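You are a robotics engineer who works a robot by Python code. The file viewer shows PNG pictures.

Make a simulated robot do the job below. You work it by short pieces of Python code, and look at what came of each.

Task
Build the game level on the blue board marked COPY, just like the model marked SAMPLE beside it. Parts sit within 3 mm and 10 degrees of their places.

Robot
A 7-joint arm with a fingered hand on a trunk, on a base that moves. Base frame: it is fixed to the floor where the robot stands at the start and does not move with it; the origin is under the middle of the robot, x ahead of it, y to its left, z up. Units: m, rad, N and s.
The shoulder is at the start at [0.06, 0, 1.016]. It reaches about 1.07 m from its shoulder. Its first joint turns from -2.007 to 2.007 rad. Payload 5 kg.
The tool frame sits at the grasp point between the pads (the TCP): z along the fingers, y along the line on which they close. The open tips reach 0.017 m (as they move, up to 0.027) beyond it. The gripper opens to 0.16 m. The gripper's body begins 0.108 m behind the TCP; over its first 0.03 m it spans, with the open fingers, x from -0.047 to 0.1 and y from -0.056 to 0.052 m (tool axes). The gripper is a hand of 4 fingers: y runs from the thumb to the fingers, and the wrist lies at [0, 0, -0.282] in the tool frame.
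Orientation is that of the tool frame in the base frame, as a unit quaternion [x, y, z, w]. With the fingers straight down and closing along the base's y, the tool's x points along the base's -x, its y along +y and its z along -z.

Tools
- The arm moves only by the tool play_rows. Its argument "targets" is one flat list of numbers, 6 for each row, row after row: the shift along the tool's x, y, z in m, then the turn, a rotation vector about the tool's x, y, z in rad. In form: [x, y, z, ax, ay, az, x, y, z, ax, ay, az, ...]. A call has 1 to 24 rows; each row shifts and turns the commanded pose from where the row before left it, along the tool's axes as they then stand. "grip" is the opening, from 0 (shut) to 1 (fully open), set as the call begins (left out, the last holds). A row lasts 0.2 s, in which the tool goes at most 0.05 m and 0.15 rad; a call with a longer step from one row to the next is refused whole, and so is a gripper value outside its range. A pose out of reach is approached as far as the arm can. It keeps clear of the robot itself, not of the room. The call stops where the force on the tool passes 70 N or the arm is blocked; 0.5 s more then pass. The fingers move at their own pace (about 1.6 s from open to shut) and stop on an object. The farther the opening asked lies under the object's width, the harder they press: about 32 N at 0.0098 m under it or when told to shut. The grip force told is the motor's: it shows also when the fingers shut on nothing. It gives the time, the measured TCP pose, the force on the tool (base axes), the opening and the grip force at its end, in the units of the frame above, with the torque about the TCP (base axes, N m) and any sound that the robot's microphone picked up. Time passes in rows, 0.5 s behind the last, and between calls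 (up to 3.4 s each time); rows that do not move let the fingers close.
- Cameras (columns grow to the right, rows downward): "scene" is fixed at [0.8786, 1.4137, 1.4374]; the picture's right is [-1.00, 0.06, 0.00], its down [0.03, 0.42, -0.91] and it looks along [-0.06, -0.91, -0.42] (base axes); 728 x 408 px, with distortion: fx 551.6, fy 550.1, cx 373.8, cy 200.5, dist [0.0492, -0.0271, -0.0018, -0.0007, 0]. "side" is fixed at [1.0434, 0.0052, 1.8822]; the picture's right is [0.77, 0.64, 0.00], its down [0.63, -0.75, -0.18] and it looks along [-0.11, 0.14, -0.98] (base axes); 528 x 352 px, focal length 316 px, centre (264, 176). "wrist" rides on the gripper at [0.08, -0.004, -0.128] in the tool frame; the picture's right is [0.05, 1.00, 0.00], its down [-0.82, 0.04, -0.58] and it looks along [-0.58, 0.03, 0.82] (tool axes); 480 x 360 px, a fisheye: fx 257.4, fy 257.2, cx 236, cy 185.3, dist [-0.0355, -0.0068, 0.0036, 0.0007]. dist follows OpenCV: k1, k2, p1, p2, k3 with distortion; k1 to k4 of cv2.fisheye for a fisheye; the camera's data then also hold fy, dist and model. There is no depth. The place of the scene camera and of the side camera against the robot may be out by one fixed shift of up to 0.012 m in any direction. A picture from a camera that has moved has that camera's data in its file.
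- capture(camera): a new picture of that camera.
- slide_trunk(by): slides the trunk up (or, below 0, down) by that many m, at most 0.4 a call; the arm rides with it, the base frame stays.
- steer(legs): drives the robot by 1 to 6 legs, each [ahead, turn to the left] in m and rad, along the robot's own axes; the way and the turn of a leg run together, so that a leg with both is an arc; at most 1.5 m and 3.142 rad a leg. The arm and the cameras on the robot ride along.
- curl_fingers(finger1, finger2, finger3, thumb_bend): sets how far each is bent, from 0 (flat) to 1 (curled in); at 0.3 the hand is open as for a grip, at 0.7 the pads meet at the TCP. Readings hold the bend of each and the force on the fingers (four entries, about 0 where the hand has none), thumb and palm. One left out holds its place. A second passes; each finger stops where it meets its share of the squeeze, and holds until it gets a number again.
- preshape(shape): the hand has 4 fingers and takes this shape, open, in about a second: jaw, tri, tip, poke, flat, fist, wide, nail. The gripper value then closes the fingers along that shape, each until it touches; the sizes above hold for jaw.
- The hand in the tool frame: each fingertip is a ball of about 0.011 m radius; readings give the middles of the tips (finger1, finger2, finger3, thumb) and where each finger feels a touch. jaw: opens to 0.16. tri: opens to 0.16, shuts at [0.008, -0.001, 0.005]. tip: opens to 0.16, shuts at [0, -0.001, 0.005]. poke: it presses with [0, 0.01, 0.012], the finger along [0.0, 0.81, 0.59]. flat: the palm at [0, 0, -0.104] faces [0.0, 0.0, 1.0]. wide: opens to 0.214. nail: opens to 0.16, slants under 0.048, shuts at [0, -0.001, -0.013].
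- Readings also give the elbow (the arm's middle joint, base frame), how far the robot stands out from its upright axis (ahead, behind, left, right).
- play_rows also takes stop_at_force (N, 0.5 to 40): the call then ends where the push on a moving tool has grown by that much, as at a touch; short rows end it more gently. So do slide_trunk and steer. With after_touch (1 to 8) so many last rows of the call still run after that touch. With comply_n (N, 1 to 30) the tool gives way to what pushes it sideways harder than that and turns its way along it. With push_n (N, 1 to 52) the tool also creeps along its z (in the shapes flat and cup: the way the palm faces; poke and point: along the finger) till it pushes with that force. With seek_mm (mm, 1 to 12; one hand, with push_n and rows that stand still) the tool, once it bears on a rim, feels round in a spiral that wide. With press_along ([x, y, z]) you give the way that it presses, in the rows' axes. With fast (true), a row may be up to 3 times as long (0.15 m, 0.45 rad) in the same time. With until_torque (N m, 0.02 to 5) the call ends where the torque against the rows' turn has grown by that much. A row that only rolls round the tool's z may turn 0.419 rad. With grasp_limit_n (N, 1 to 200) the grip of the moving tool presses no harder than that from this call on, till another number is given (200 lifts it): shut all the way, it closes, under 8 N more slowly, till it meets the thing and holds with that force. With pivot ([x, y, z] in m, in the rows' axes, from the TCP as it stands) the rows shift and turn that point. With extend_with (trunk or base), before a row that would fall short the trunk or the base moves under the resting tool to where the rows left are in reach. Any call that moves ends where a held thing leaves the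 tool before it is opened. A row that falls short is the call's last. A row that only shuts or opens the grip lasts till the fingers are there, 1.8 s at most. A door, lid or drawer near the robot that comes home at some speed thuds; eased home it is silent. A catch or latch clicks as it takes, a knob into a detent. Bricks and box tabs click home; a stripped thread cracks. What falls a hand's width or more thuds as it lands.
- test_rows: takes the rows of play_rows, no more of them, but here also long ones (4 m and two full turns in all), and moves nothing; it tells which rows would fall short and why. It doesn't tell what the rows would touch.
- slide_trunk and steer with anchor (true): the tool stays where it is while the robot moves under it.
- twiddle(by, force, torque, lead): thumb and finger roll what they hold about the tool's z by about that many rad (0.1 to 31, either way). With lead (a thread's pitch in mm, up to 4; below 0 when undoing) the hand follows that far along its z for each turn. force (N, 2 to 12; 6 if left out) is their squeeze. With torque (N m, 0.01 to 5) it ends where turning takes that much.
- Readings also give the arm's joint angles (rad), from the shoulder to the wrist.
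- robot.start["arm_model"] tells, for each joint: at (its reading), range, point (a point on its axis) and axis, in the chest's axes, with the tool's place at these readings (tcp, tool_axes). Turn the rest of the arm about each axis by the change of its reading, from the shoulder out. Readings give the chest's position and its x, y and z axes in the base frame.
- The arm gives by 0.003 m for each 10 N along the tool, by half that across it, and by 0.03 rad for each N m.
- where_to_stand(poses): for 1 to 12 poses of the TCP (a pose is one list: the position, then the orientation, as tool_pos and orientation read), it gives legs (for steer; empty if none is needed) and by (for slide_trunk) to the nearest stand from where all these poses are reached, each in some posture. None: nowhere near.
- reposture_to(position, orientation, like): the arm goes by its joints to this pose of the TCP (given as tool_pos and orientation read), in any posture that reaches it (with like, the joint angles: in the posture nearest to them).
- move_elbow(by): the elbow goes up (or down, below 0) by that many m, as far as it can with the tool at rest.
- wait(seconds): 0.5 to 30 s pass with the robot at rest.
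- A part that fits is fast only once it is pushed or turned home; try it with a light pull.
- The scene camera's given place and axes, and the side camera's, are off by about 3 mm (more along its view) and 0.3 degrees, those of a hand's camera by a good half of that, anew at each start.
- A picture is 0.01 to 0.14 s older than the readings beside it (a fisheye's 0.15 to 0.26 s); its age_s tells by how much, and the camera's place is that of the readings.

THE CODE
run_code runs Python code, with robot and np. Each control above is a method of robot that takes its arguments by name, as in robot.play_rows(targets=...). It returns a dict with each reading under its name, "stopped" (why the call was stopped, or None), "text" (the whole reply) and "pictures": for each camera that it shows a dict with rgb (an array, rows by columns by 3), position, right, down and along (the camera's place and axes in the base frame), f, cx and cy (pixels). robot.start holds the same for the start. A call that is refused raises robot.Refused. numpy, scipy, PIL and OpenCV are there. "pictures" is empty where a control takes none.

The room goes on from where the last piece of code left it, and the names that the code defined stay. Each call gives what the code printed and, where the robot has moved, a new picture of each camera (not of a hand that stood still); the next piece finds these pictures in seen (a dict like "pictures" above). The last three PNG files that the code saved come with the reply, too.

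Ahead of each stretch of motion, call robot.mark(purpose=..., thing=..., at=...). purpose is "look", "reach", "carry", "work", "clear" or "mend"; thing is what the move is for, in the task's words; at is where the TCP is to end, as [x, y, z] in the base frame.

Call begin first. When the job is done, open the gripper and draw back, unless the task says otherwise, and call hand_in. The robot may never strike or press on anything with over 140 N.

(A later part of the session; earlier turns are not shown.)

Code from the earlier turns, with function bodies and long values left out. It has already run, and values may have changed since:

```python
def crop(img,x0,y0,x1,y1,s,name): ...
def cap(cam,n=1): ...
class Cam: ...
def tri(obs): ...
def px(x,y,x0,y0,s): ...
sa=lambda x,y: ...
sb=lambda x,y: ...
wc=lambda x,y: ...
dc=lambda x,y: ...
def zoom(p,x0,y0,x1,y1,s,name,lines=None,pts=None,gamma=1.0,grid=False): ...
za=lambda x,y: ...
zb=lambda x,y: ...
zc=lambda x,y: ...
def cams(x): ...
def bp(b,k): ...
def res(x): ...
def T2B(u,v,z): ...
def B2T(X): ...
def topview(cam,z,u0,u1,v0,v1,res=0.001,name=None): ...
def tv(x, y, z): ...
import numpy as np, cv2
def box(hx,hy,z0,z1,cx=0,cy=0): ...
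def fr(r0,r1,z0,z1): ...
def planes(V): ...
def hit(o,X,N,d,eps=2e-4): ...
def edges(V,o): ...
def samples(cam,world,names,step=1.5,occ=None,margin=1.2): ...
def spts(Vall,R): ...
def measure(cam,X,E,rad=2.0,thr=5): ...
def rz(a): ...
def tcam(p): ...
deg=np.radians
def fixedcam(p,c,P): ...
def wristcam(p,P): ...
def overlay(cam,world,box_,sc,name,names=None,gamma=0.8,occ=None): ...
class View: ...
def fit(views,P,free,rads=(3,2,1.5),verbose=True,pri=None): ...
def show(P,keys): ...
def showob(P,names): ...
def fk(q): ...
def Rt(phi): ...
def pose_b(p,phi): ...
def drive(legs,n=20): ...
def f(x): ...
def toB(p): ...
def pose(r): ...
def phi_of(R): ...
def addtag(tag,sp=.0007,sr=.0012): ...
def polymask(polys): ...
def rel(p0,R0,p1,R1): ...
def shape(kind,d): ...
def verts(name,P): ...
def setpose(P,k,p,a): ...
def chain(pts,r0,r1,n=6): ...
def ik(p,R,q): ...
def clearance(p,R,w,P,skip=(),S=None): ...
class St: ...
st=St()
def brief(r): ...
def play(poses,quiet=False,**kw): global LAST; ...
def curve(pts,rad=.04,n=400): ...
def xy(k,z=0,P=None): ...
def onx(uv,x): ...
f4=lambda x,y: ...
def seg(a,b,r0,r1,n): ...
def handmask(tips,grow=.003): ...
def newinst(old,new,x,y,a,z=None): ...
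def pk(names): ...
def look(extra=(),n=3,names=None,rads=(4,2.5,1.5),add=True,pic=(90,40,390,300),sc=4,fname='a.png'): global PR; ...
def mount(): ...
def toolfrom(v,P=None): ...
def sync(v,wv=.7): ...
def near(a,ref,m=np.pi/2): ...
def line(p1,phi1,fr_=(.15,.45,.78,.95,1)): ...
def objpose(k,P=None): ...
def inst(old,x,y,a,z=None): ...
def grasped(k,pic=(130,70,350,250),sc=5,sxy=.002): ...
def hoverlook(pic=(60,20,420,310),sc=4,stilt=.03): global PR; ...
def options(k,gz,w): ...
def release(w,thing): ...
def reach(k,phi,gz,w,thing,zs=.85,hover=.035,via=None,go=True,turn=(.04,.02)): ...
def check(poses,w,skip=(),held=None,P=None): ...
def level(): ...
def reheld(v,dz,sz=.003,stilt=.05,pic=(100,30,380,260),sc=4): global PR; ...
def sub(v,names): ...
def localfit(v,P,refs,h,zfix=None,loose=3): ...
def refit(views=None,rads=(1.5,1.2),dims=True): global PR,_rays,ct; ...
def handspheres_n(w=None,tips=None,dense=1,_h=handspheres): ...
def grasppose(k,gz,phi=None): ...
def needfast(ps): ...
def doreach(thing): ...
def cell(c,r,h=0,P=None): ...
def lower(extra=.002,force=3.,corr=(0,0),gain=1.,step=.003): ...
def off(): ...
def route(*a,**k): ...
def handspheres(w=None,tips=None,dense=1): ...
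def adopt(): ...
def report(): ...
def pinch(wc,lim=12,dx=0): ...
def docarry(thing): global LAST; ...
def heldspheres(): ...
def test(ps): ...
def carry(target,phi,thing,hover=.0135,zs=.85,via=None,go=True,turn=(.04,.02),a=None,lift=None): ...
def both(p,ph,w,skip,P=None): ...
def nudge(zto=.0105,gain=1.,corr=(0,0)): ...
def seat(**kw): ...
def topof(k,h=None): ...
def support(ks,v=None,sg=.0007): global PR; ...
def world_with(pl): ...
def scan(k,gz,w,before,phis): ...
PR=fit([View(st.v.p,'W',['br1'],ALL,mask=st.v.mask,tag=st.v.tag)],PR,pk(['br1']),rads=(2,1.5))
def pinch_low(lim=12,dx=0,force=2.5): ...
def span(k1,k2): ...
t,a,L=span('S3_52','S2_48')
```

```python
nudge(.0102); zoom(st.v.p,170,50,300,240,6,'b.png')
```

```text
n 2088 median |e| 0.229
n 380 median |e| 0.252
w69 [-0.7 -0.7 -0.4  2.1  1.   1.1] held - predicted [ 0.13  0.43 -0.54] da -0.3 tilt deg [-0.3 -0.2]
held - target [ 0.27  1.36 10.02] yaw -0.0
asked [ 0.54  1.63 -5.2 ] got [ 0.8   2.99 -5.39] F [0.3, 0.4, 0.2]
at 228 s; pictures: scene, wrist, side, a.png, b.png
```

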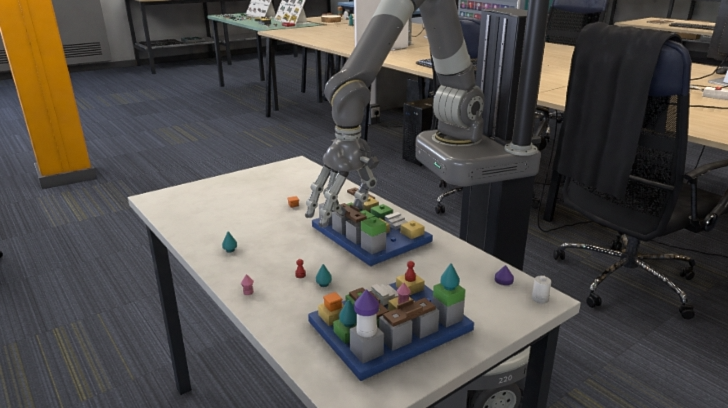

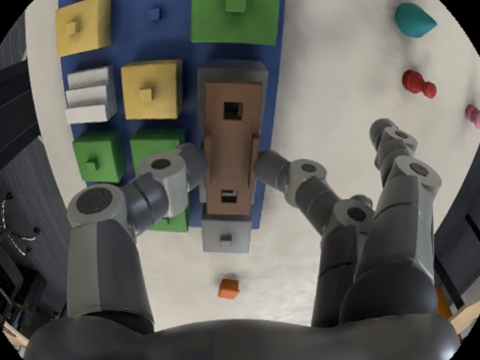

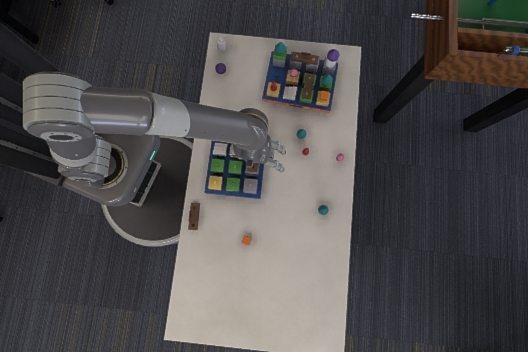

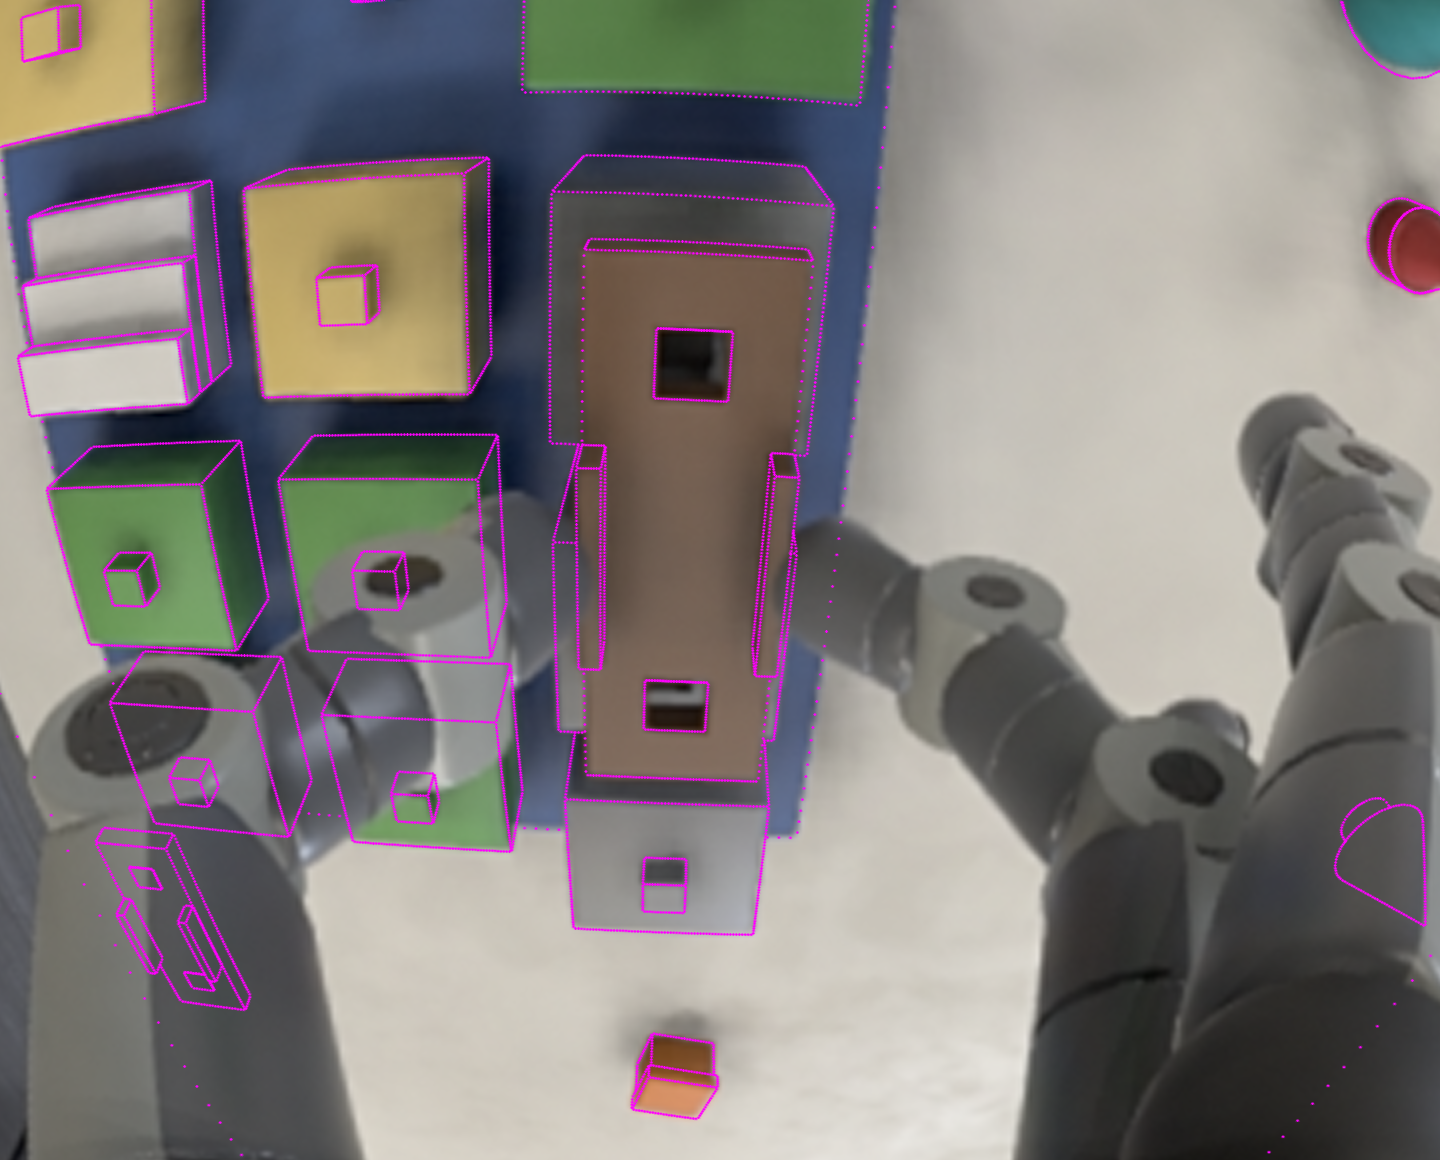

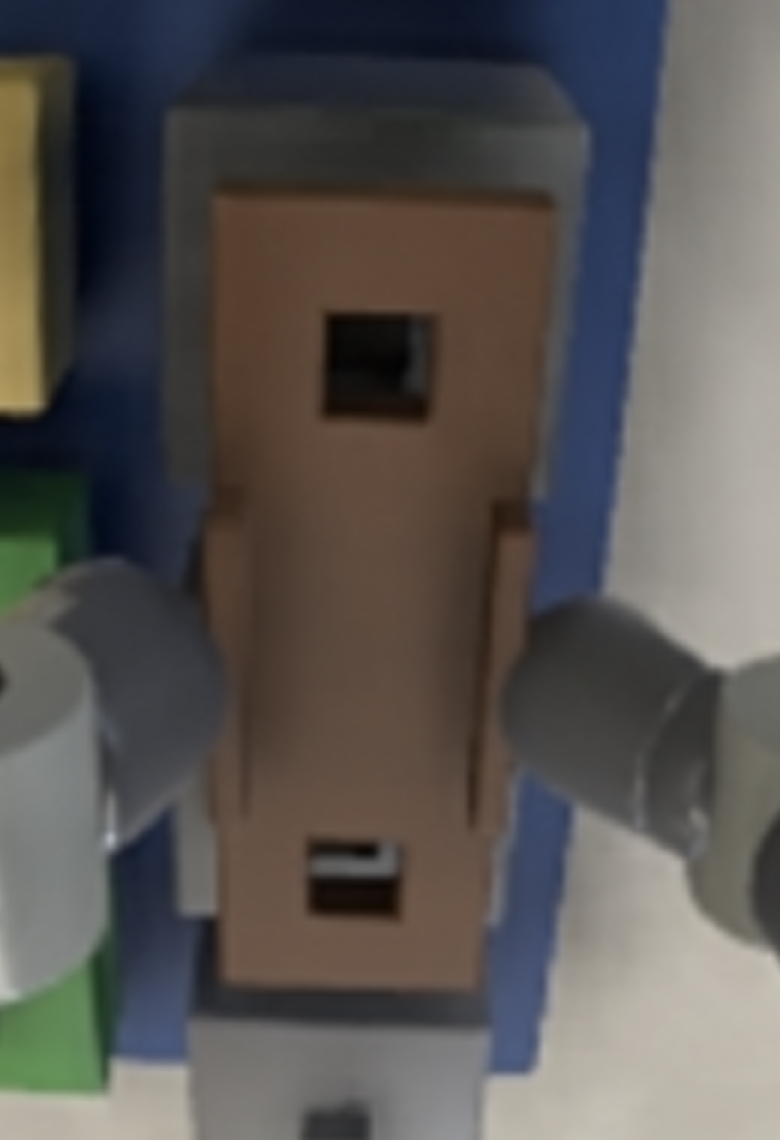

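```python
lower(gain=.75,force=2.5,extra=.001); zoom(st.v.p,170,50,300,240,6,'b.png')
```

```text
t 230.2 stop stopped in row 6: the force on the tool changed by as much as was asked; the commanded pose now lies on the row's line, as far along as the tool got | p [-0.0011  0.0673  0.8415] phi -90.22 tilt [ 0.0009 -0.0018] | est [-0.0011  0.0673  0.8415] -90.22 | F [ 0.053  -0.6381  0.    ] w 0.0259 gf 12.0 [0.1, 11.2, 0.0, 0.0, 11.9, 0.0]
   tips [-0.0001, 0.0225, 0.0063] [0.0004, -0.0272, 0.0032] q [-0.37, 0.326, 0.141, 2.025, -0.311, 0.925, 0.014] trunk -0.625
    ['touch: [-, [-0.0002, 0.0149, 0.0057], -, [0.0, -0.0171, 0.0032]]', "joints allow a turn about the tool's z of: [5.061, -3.491]", "stopped in row 6: the force on the tool changed by as much as was asked; the commanded pose now lies on the row's line, as far along as the tool got"]
n 2121 median |e| 0.24
n 395 median |e| 0.331
w70 [ 1.1 -0.3 -0.5  2.3  1.  -0.1] held - predicted [-0.23  0.33  0.34] da -0.2 tilt deg [-0.8  0.3]
held - target [-0.05  0.58  1.42] yaw 0.1
at 230 s; pictures: scene, wrist, side, a.png, b.png
```

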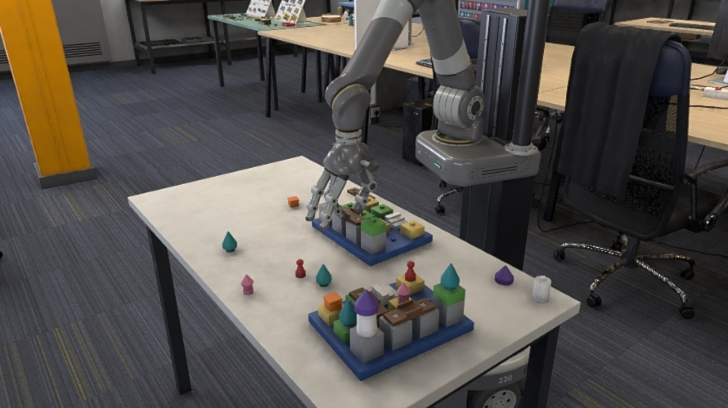

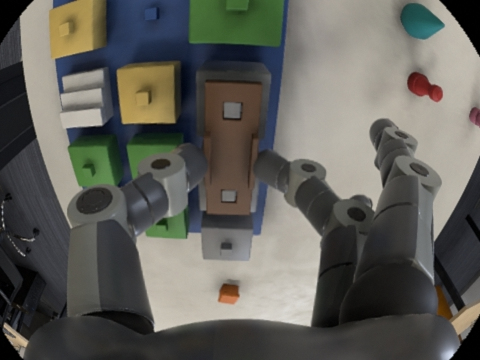

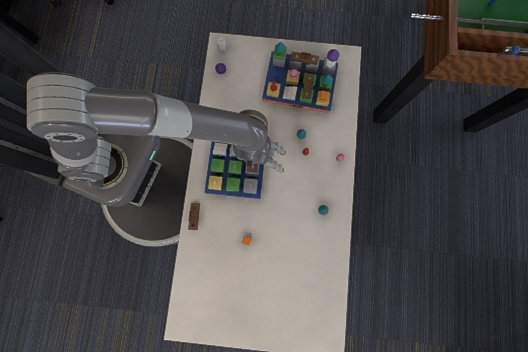

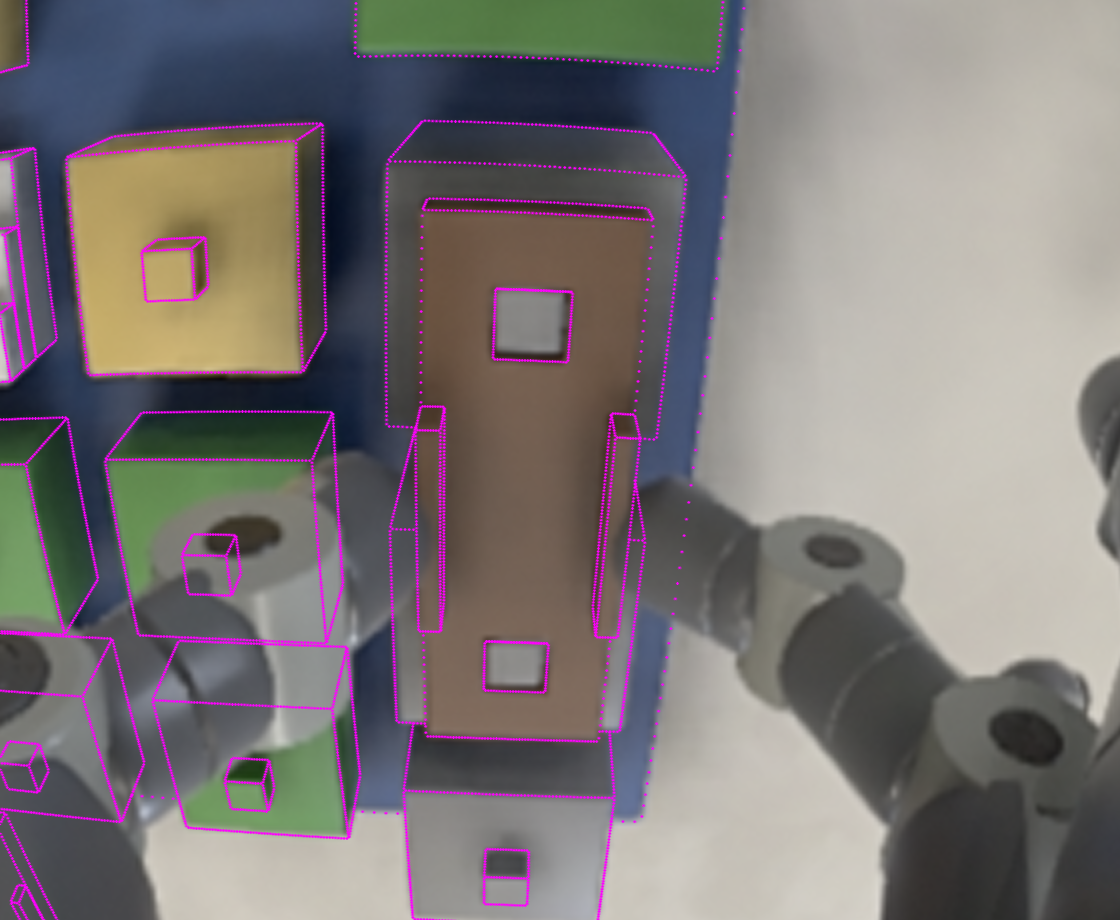

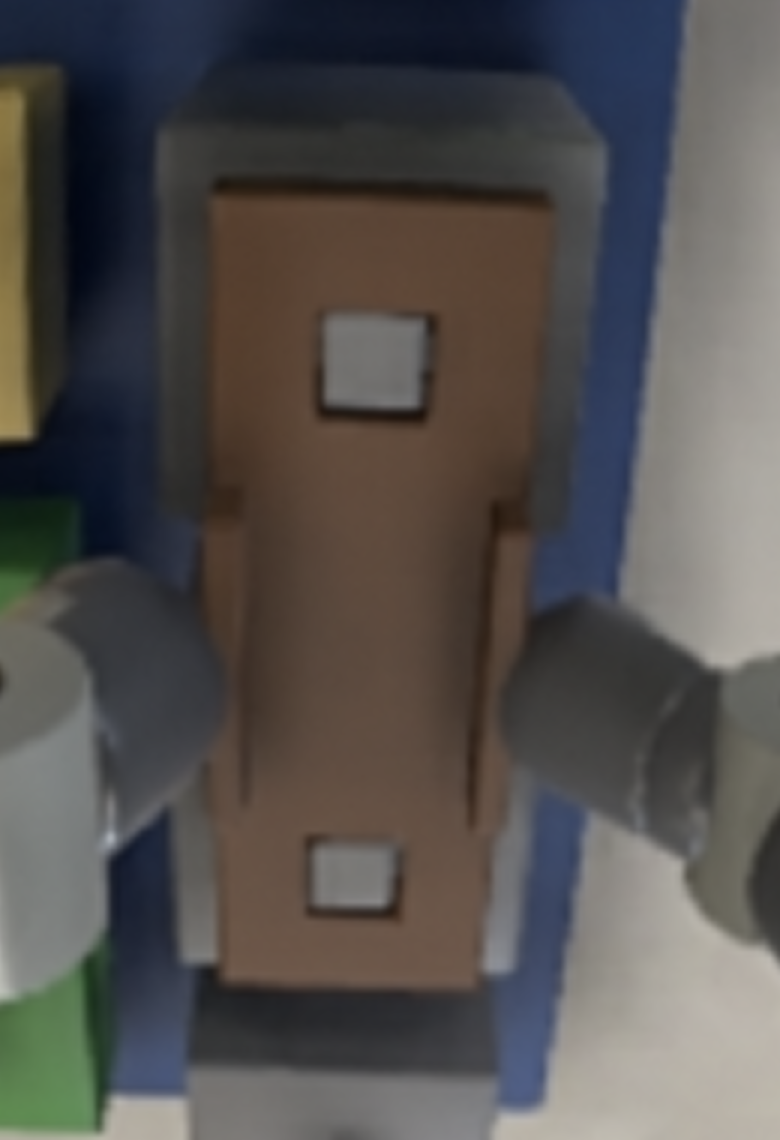

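```python
release(.05,'bridge'); st.off=np.zeros(2)
reach('br2',-88,.0153,.05,'bridge',zs=.875,hover=.03,go=False); test(st.ps); print(np.array([q[0] for q in st.ps]).round(3))
```

```text
t 231.7 stop None | p [-0.0011  0.0676  0.8412] phi -90.22 tilt [ 0.0001 -0.0045] | est [-0.001   0.0668  0.8413] -90.19 | F [-0.6353  0.6681  0.4   ] w 0.0489 gf 0.0 [0.1, 0.1, 0.1, 0.0, 0.0, 0.0]
   tips [-0.0005, 0.0361, 0.0072] [0.0001, -0.038, 0.0046] q [-0.37, 0.326, 0.141, 2.025, -0.311, 0.925, 0.014] trunk -0.625
    ['mean force: [-0.23, -0.12, 0.44]', "joints allow a turn about the tool's z of: [5.061, -3.491]"]
idle [0.03, 0.1172, -0.0077]
15 rows; clear mm: 9:br1_67 13 18 22 29 40 51 54 66 68 46 31 23 23 23
phi -87.84792464174816
every row is in reach
fingertips at the last pose, as now bent (base frame): [[0.895, -0.023, 0.808], [0.847, -0.095, 0.793], [0.934, -0.07, 0.812], [0.787, -0.139, 0.796]]
[[-0.     0.066  0.851]
 [ 0.006  0.06   0.866]
 [ 0.024  0.045  0.875]
 [ 0.048  0.023  0.875]
 [ 0.078 -0.003  0.875]
 [ 0.108 -0.03   0.875]
 [ 0.138 -0.057  0.875]
 [ 0.169 -0.084  0.875]
 [ 0.198 -0.11   0.872]
 [ 0.212 -0.123  0.85 ]
 [ 0.214 -0.124  0.826]
 [ 0.214 -0.124  0.809]
 [ 0.214 -0.124  0.8  ]
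 [ 0.214 -0.124  0.8  ]
 [ 0.214 -0.124  0.8  ]]
at 232 s; pictures: scene, wrist, side
```

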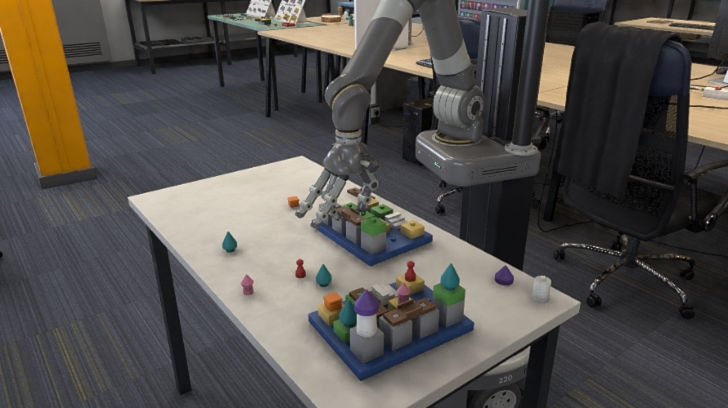

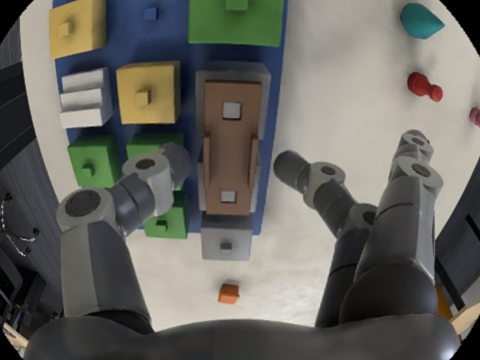

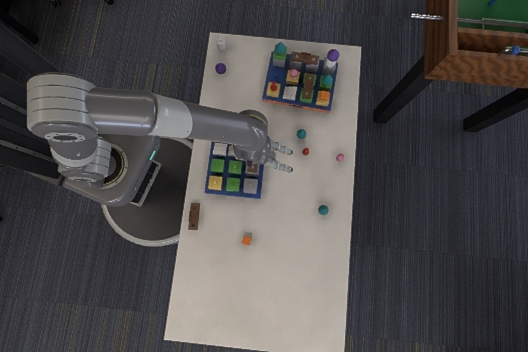

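```python
doreach('bridge')
```

```text
t 234.8 stop None | p [ 0.2136 -0.1279  0.7989] phi -88.28 tilt [-0.0002  0.0045] | est [ 0.2137 -0.1253  0.7999] -87.85 | F [ 0.2761 -0.3062 -0.3   ] w 0.0491 gf 0.1 [0.0, 0.0, 0.1, 0.1, 0.1, 0.0]
   tips [-0.0005, 0.0361, 0.0072] [0.0001, -0.038, 0.0046] q [-0.005, 0.054, -0.147, 2.555, -0.138, 0.625, -0.649] trunk -0.625
    ['mean force: [0.43, 0.26, -0.99]', "joints allow a turn about the tool's z of: [3.665, -2.269]"]
n 884 median |e| 0.261
w71 [-0.6  0.3  0.5  0.5 -1.  -0.4]
shift [-0.36    0.4031] 0.2
at 235 s; pictures: scene, wrist, side, a.png
```

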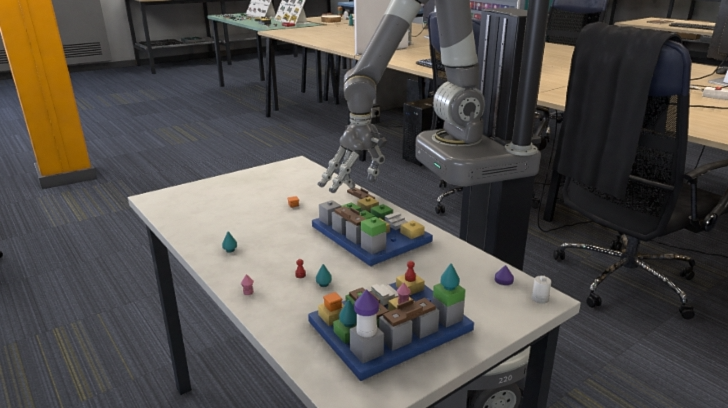

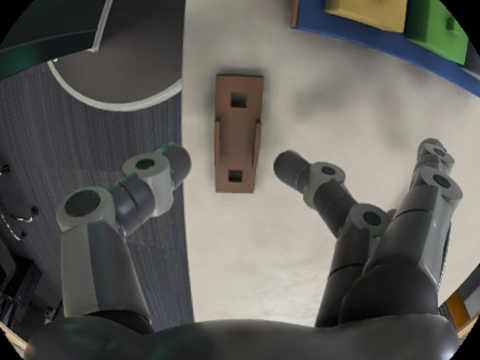

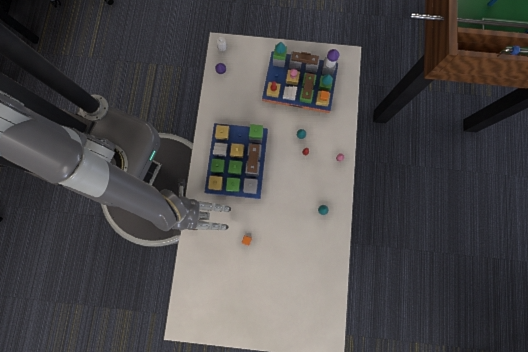

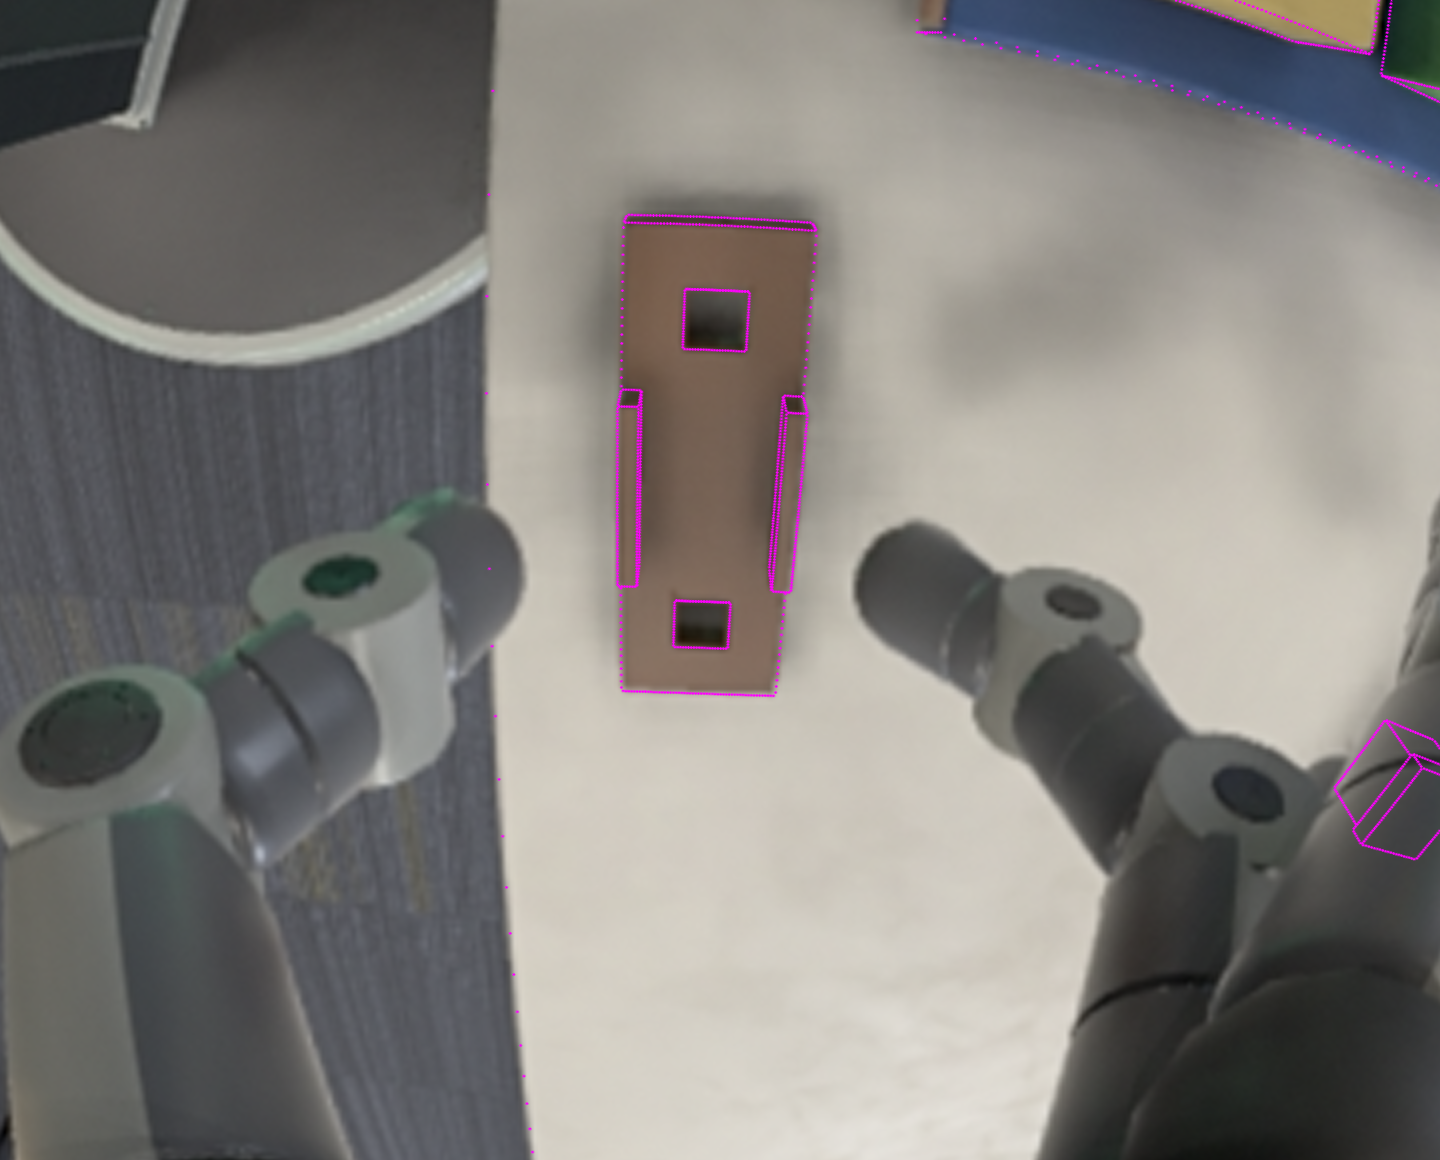

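```python
pinch_low(12); grasped('br2',pic=(130,40,350,260))
t,a,L=span('G3_39','G2_33'); t[2]=cell(2,.5,.024)[2]; print(t,cell(2,.5,.024),np.degrees(a),L,topof('G3_39'))
carry(t,-180,'bridge',zs=.855,a=near(a,deg(-180)+st.da,np.pi),hover=.014,go=False,turn=(.05,.02)); test(st.ps); print(np.array([np.r_[q[0],np.degrees(q[1])] for q in st.ps]).round(3))
```

```text
5 rows; clear mm: 53 48 44 42 42
t 236.5 stop None | p [ 0.2141 -0.1212  0.7697] phi -87.76 tilt [-0.0066  0.0078] | est [ 0.2134 -0.1239  0.7703] -87.64 | F [ 0.2747 -0.6667 -0.5   ] w 0.0491 gf 0.1 [0.0, 0.0, 0.1, 0.0, 0.1, 0.0]
   tips [-0.0005, 0.0361, 0.0072] [0.0001, -0.038, 0.0046] q [0.005, 0.159, -0.136, 2.553, -0.072, 0.51, -0.658] trunk -0.625
    ["joints allow a turn about the tool's z of: [5.585, -3.142]"]
t 238.2 stop None | p [ 0.2141 -0.1212  0.7699] phi -87.66 tilt [-0.0029  0.0052] | est [ 0.2134 -0.1239  0.7703] -87.64 | F [ 0.7755 -0.2804 -0.5   ] w 0.0268 gf 12.5 [0.1, 11.3, 0.0, 0.0, 11.2, 0.0]
   tips [0.0005, 0.0229, 0.0057] [0.0, -0.027, 0.0036] q [0.005, 0.157, -0.136, 2.553, -0.072, 0.508, -0.658] trunk -0.625
    ['mean force: [-0.06, 0.04, 0.12]', 'touch: [-, [0.0005, 0.0152, 0.0063], -, [0.0001, -0.0171, 0.0043]]', "joints allow a turn about the tool's z of: [5.585, -3.142]"]
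idle [0.0299, 0.1093, -0.003]
n 733 median |e| 0.231
w72 [-0.3  0.5  0.2  0.1 -0.6 -0.3]
moved by pinch [-0.0456  1.4891] -0.4 deg in tool [ 0.8202 -0.7695 19.2036] da 89.6
[ 0.029  -0.0284  0.7952] [ 0.0291 -0.0284  0.7952] 90.68696738081721 0.062492335933847745 [ 0.0294 -0.0597  0.796 ]
19 rows; clear mm: 39 39 42 53 52 45 41 34 33 33 33 33 33 32 26 14 6:G2_33 6:G2_33 6:G2_33
phi -178.95615120197328 a -89.31303261918279
at the seat:  -179: 1 stairs_19 / 4 G3_39
every row is in reach
fingertips at the last pose, as now bent (base frame): [[0.883, 0.018, 0.832], [0.809, 0.071, 0.823], [0.835, -0.017, 0.832], [0.781, 0.112, 0.825]]
[[   0.214   -0.123    0.78   -87.697]
 [   0.214   -0.123    0.797  -87.697]
 [   0.213   -0.123    0.822  -87.749]
 [   0.204   -0.118    0.846  -94.039]
 [   0.191   -0.111    0.853 -102.057]
 [   0.176   -0.104    0.855 -110.074]
 [   0.161   -0.096    0.855 -118.091]
 [   0.147   -0.089    0.855 -126.108]
 [   0.132   -0.081    0.855 -134.125]
 [   0.117   -0.074    0.855 -142.143]
 [   0.103   -0.066    0.855 -150.16 ]
 [   0.088   -0.059    0.855 -158.177]
 [   0.073   -0.051    0.855 -166.194]
 [   0.058   -0.043    0.855 -174.212]
 [   0.039   -0.034    0.848 -178.889]
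 [   0.031   -0.03     0.836 -178.956]
 [   0.03    -0.029    0.828 -178.956]
 [   0.03    -0.029    0.828 -178.956]
 [   0.03    -0.029    0.828 -178.956]]
at 238 s; pictures: scene, wrist, side, a.png
```

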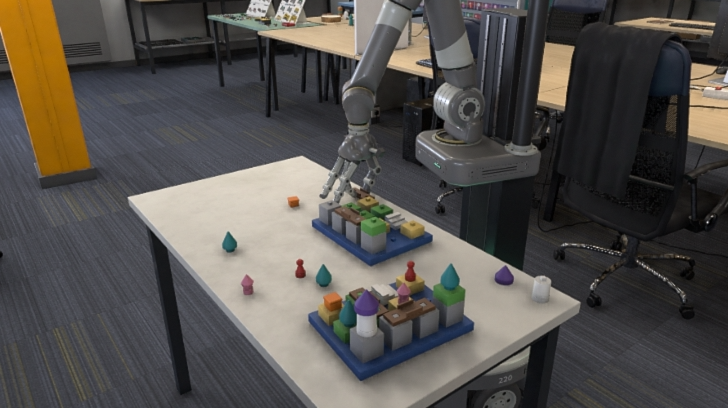

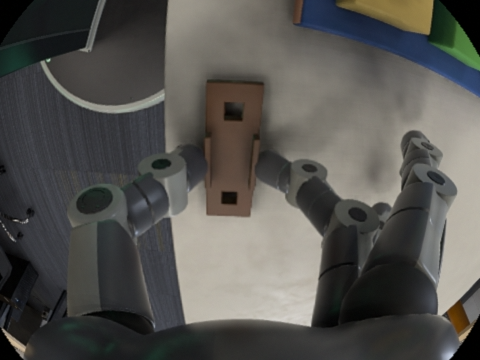

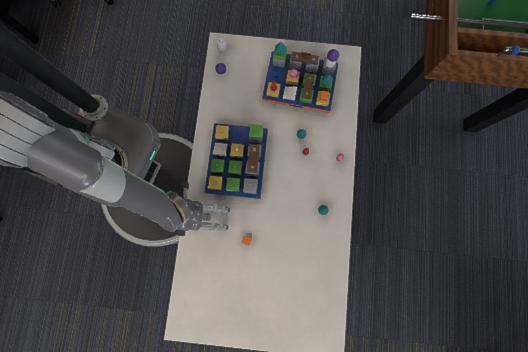

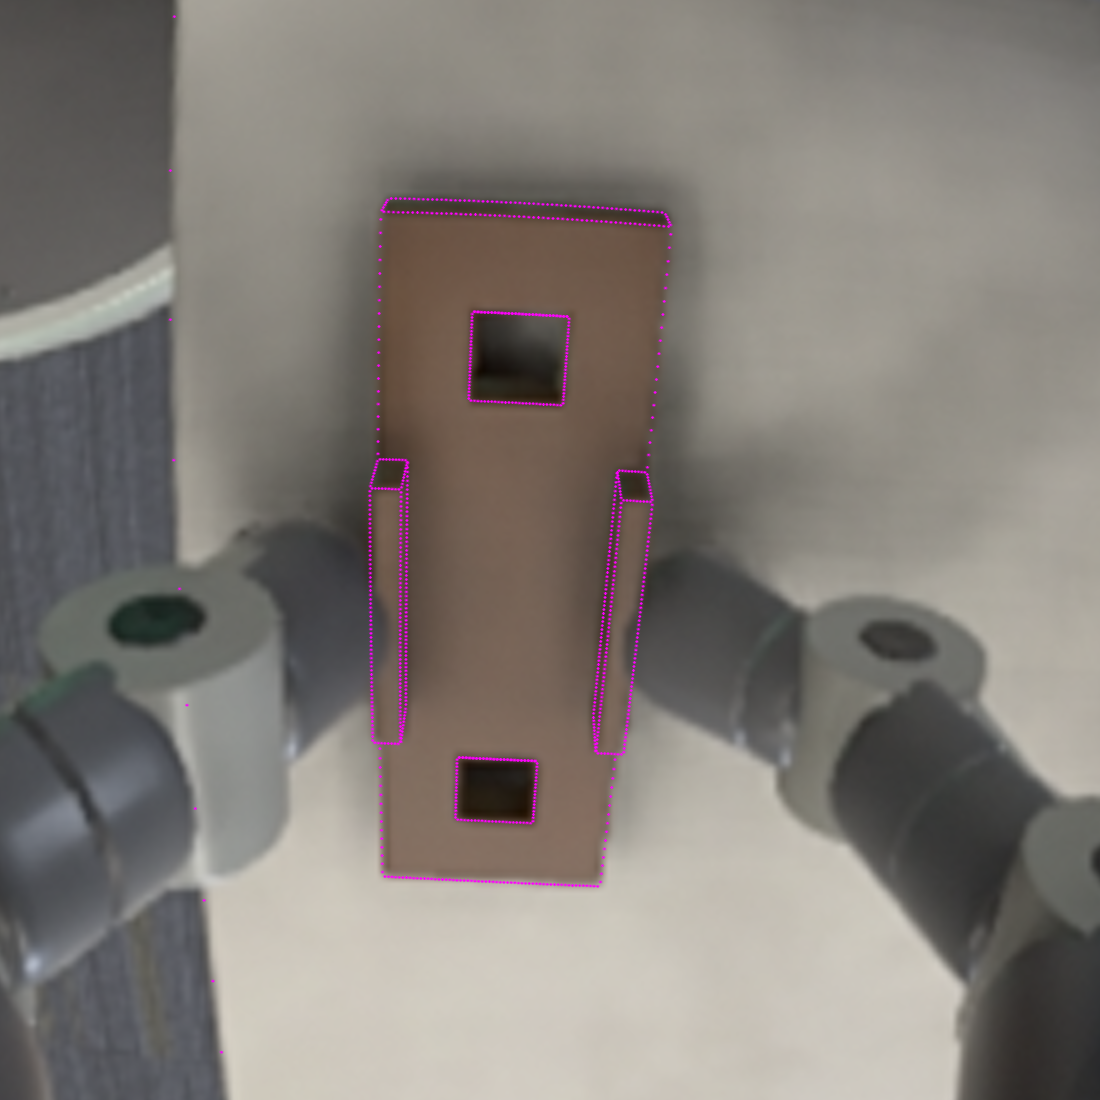

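```python
docarry('bridge'); zoom(st.v.p,170,50,300,240,6,'b.png')
support(['G2_33','G3_39'],sg=.0004); t2,a2,L=span('G3_39','G2_33'); print(t2-t,np.degrees(a2),L)
```

```text
t 242.3 stop None | p [ 0.0291 -0.0272  0.8283] phi -179.00 tilt [-0.0014  0.0025] | est [ 0.0296 -0.0286  0.8284] -178.96 | F [0.5279 0.2475 0.1   ] w 0.027 gf 11.5 [0.0, 10.9, 0.1, 0.1, 10.9, 0.0]
   tips [0.0005, 0.0229, 0.0057] [0.0, -0.027, 0.0036] q [-0.267, 0.143, 0.199, 2.328, -0.243, 0.78, 1.548] trunk -0.625
    ['mean force: [0.13, -0.04, -0.59]', 'touch: [-, [-0.0001, 0.015, 0.0061], -, [-0.0006, -0.0165, 0.0037]]', "joints allow a turn about the tool's z of: [1.571, -5.236]"]
idle [0.03, 0.0955, 0.0038]
n 2216 median |e| 0.289
n 414 median |e| 0.23
w73 [ 1.2 -0.4 -0.7  2.2 -0.8 -0.9] held - predicted [ 0.1   0.02 -0.48] da -0.1 tilt deg [-0.5  1.6]
held - target [-0.04  0.97 13.96] yaw 0.1
n 211 median |e| 0.178
G2_33 moved [ 0.12 -0.09  0.  ] yaw -0.2 sd [np.float64(0.05), np.float64(0.06)]
G3_39 moved [0.25 0.04 0.  ] yaw -2.0 sd [np.float64(0.12), np.float64(0.28)]
[ 0.0002 -0.      0.0009] 90.80890336162621 0.06236490302294592
at 243 s; pictures: scene, wrist, side, a.png, b.png
```

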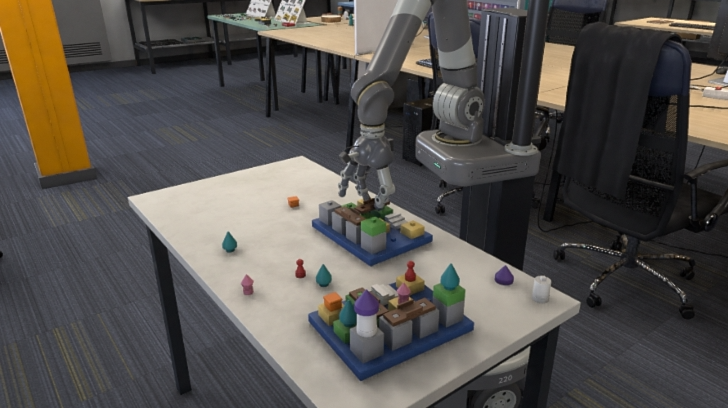

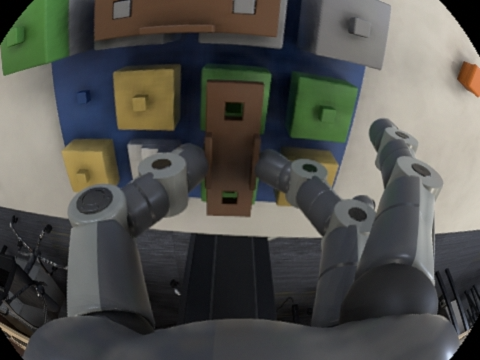

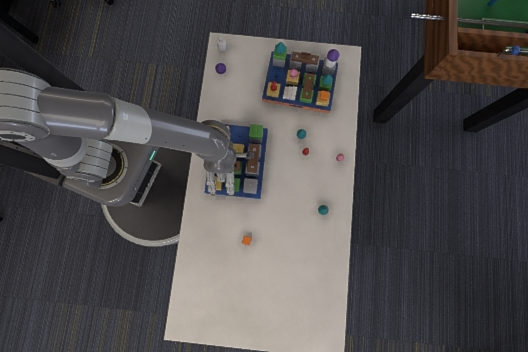

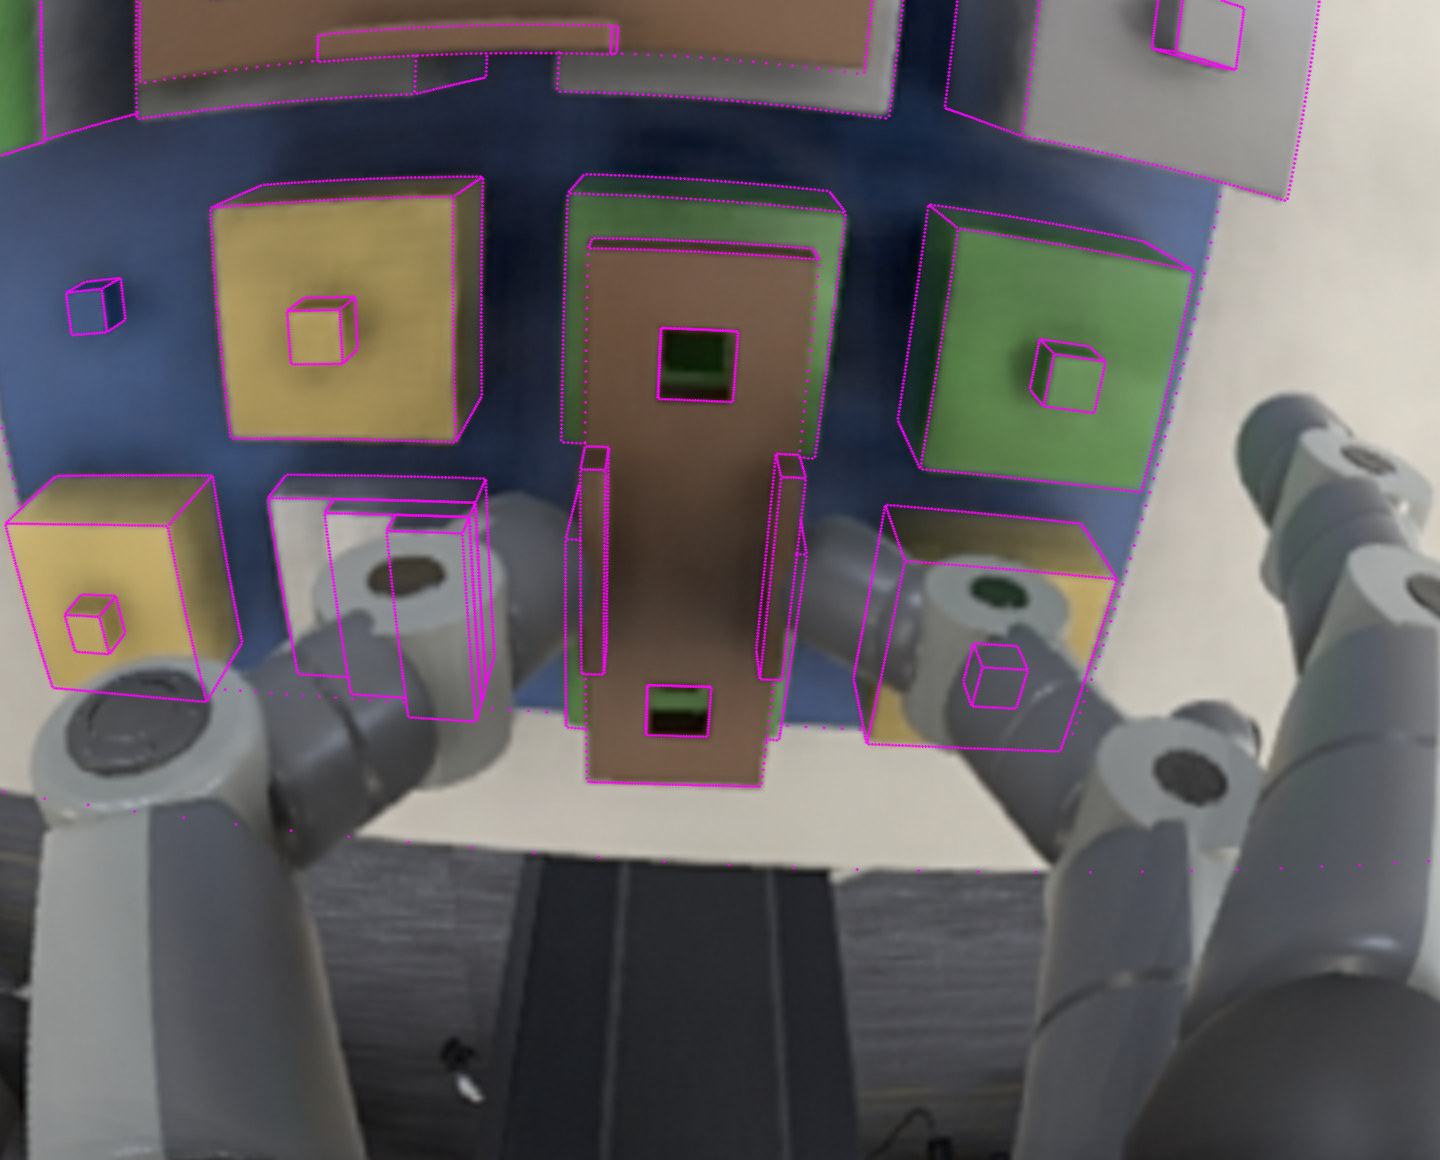

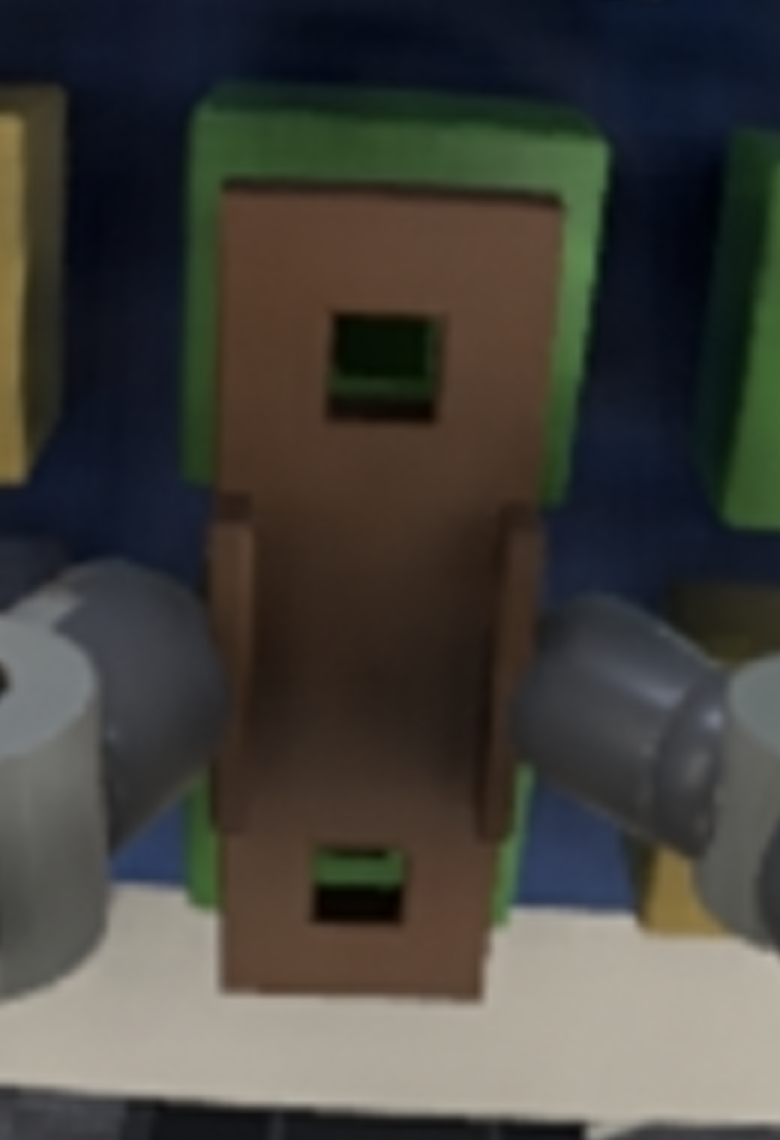

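```python
lower(gain=.8,force=2.5,extra=.001,corr=(.0001,0)); zoom(st.v.p,170,50,300,240,6,'b.png')
```

```text
t 244.6 stop stopped in row 5: the force on the tool changed by as much as was asked; the commanded pose now lies on the row's line, as far along as the tool got | p [ 0.0305 -0.0286  0.8152] phi -179.00 tilt [-0.0014  0.0025] | est [ 0.0305 -0.0286  0.8152] -179.00 | F [-0.6667 -0.2747  0.2   ] w 0.0271 gf 11.9 [0.1, 11.3, 0.0, 0.1, 11.3, 0.1]
   tips [0.0005, 0.0229, 0.0057] [0.0, -0.027, 0.0036] q [-0.272, 0.171, 0.197, 2.342, -0.241, 0.735, 1.573] trunk -0.625
    ['touch: [-, [-0.0003, 0.0142, 0.0058], -, [-0.0001, -0.0172, 0.0044]]', "joints allow a turn about the tool's z of: [1.571, -5.236]", "stopped in row 5: the force on the tool changed by as much as was asked; the commanded pose now lies on the row's line, as far along as the tool got"]
n 2226 median |e| 0.357
n 389 median |e| 0.296
w74 [-0.5  1.4  0.6  1.5 -0.7 -0.3] held - predicted [0.14 0.28 0.21] da -0.2 tilt deg [0.2 1.5]
held - target [-0.05 -0.38  1.15] yaw -0.1
at 245 s; pictures: scene, wrist, side, a.png, b.png
```

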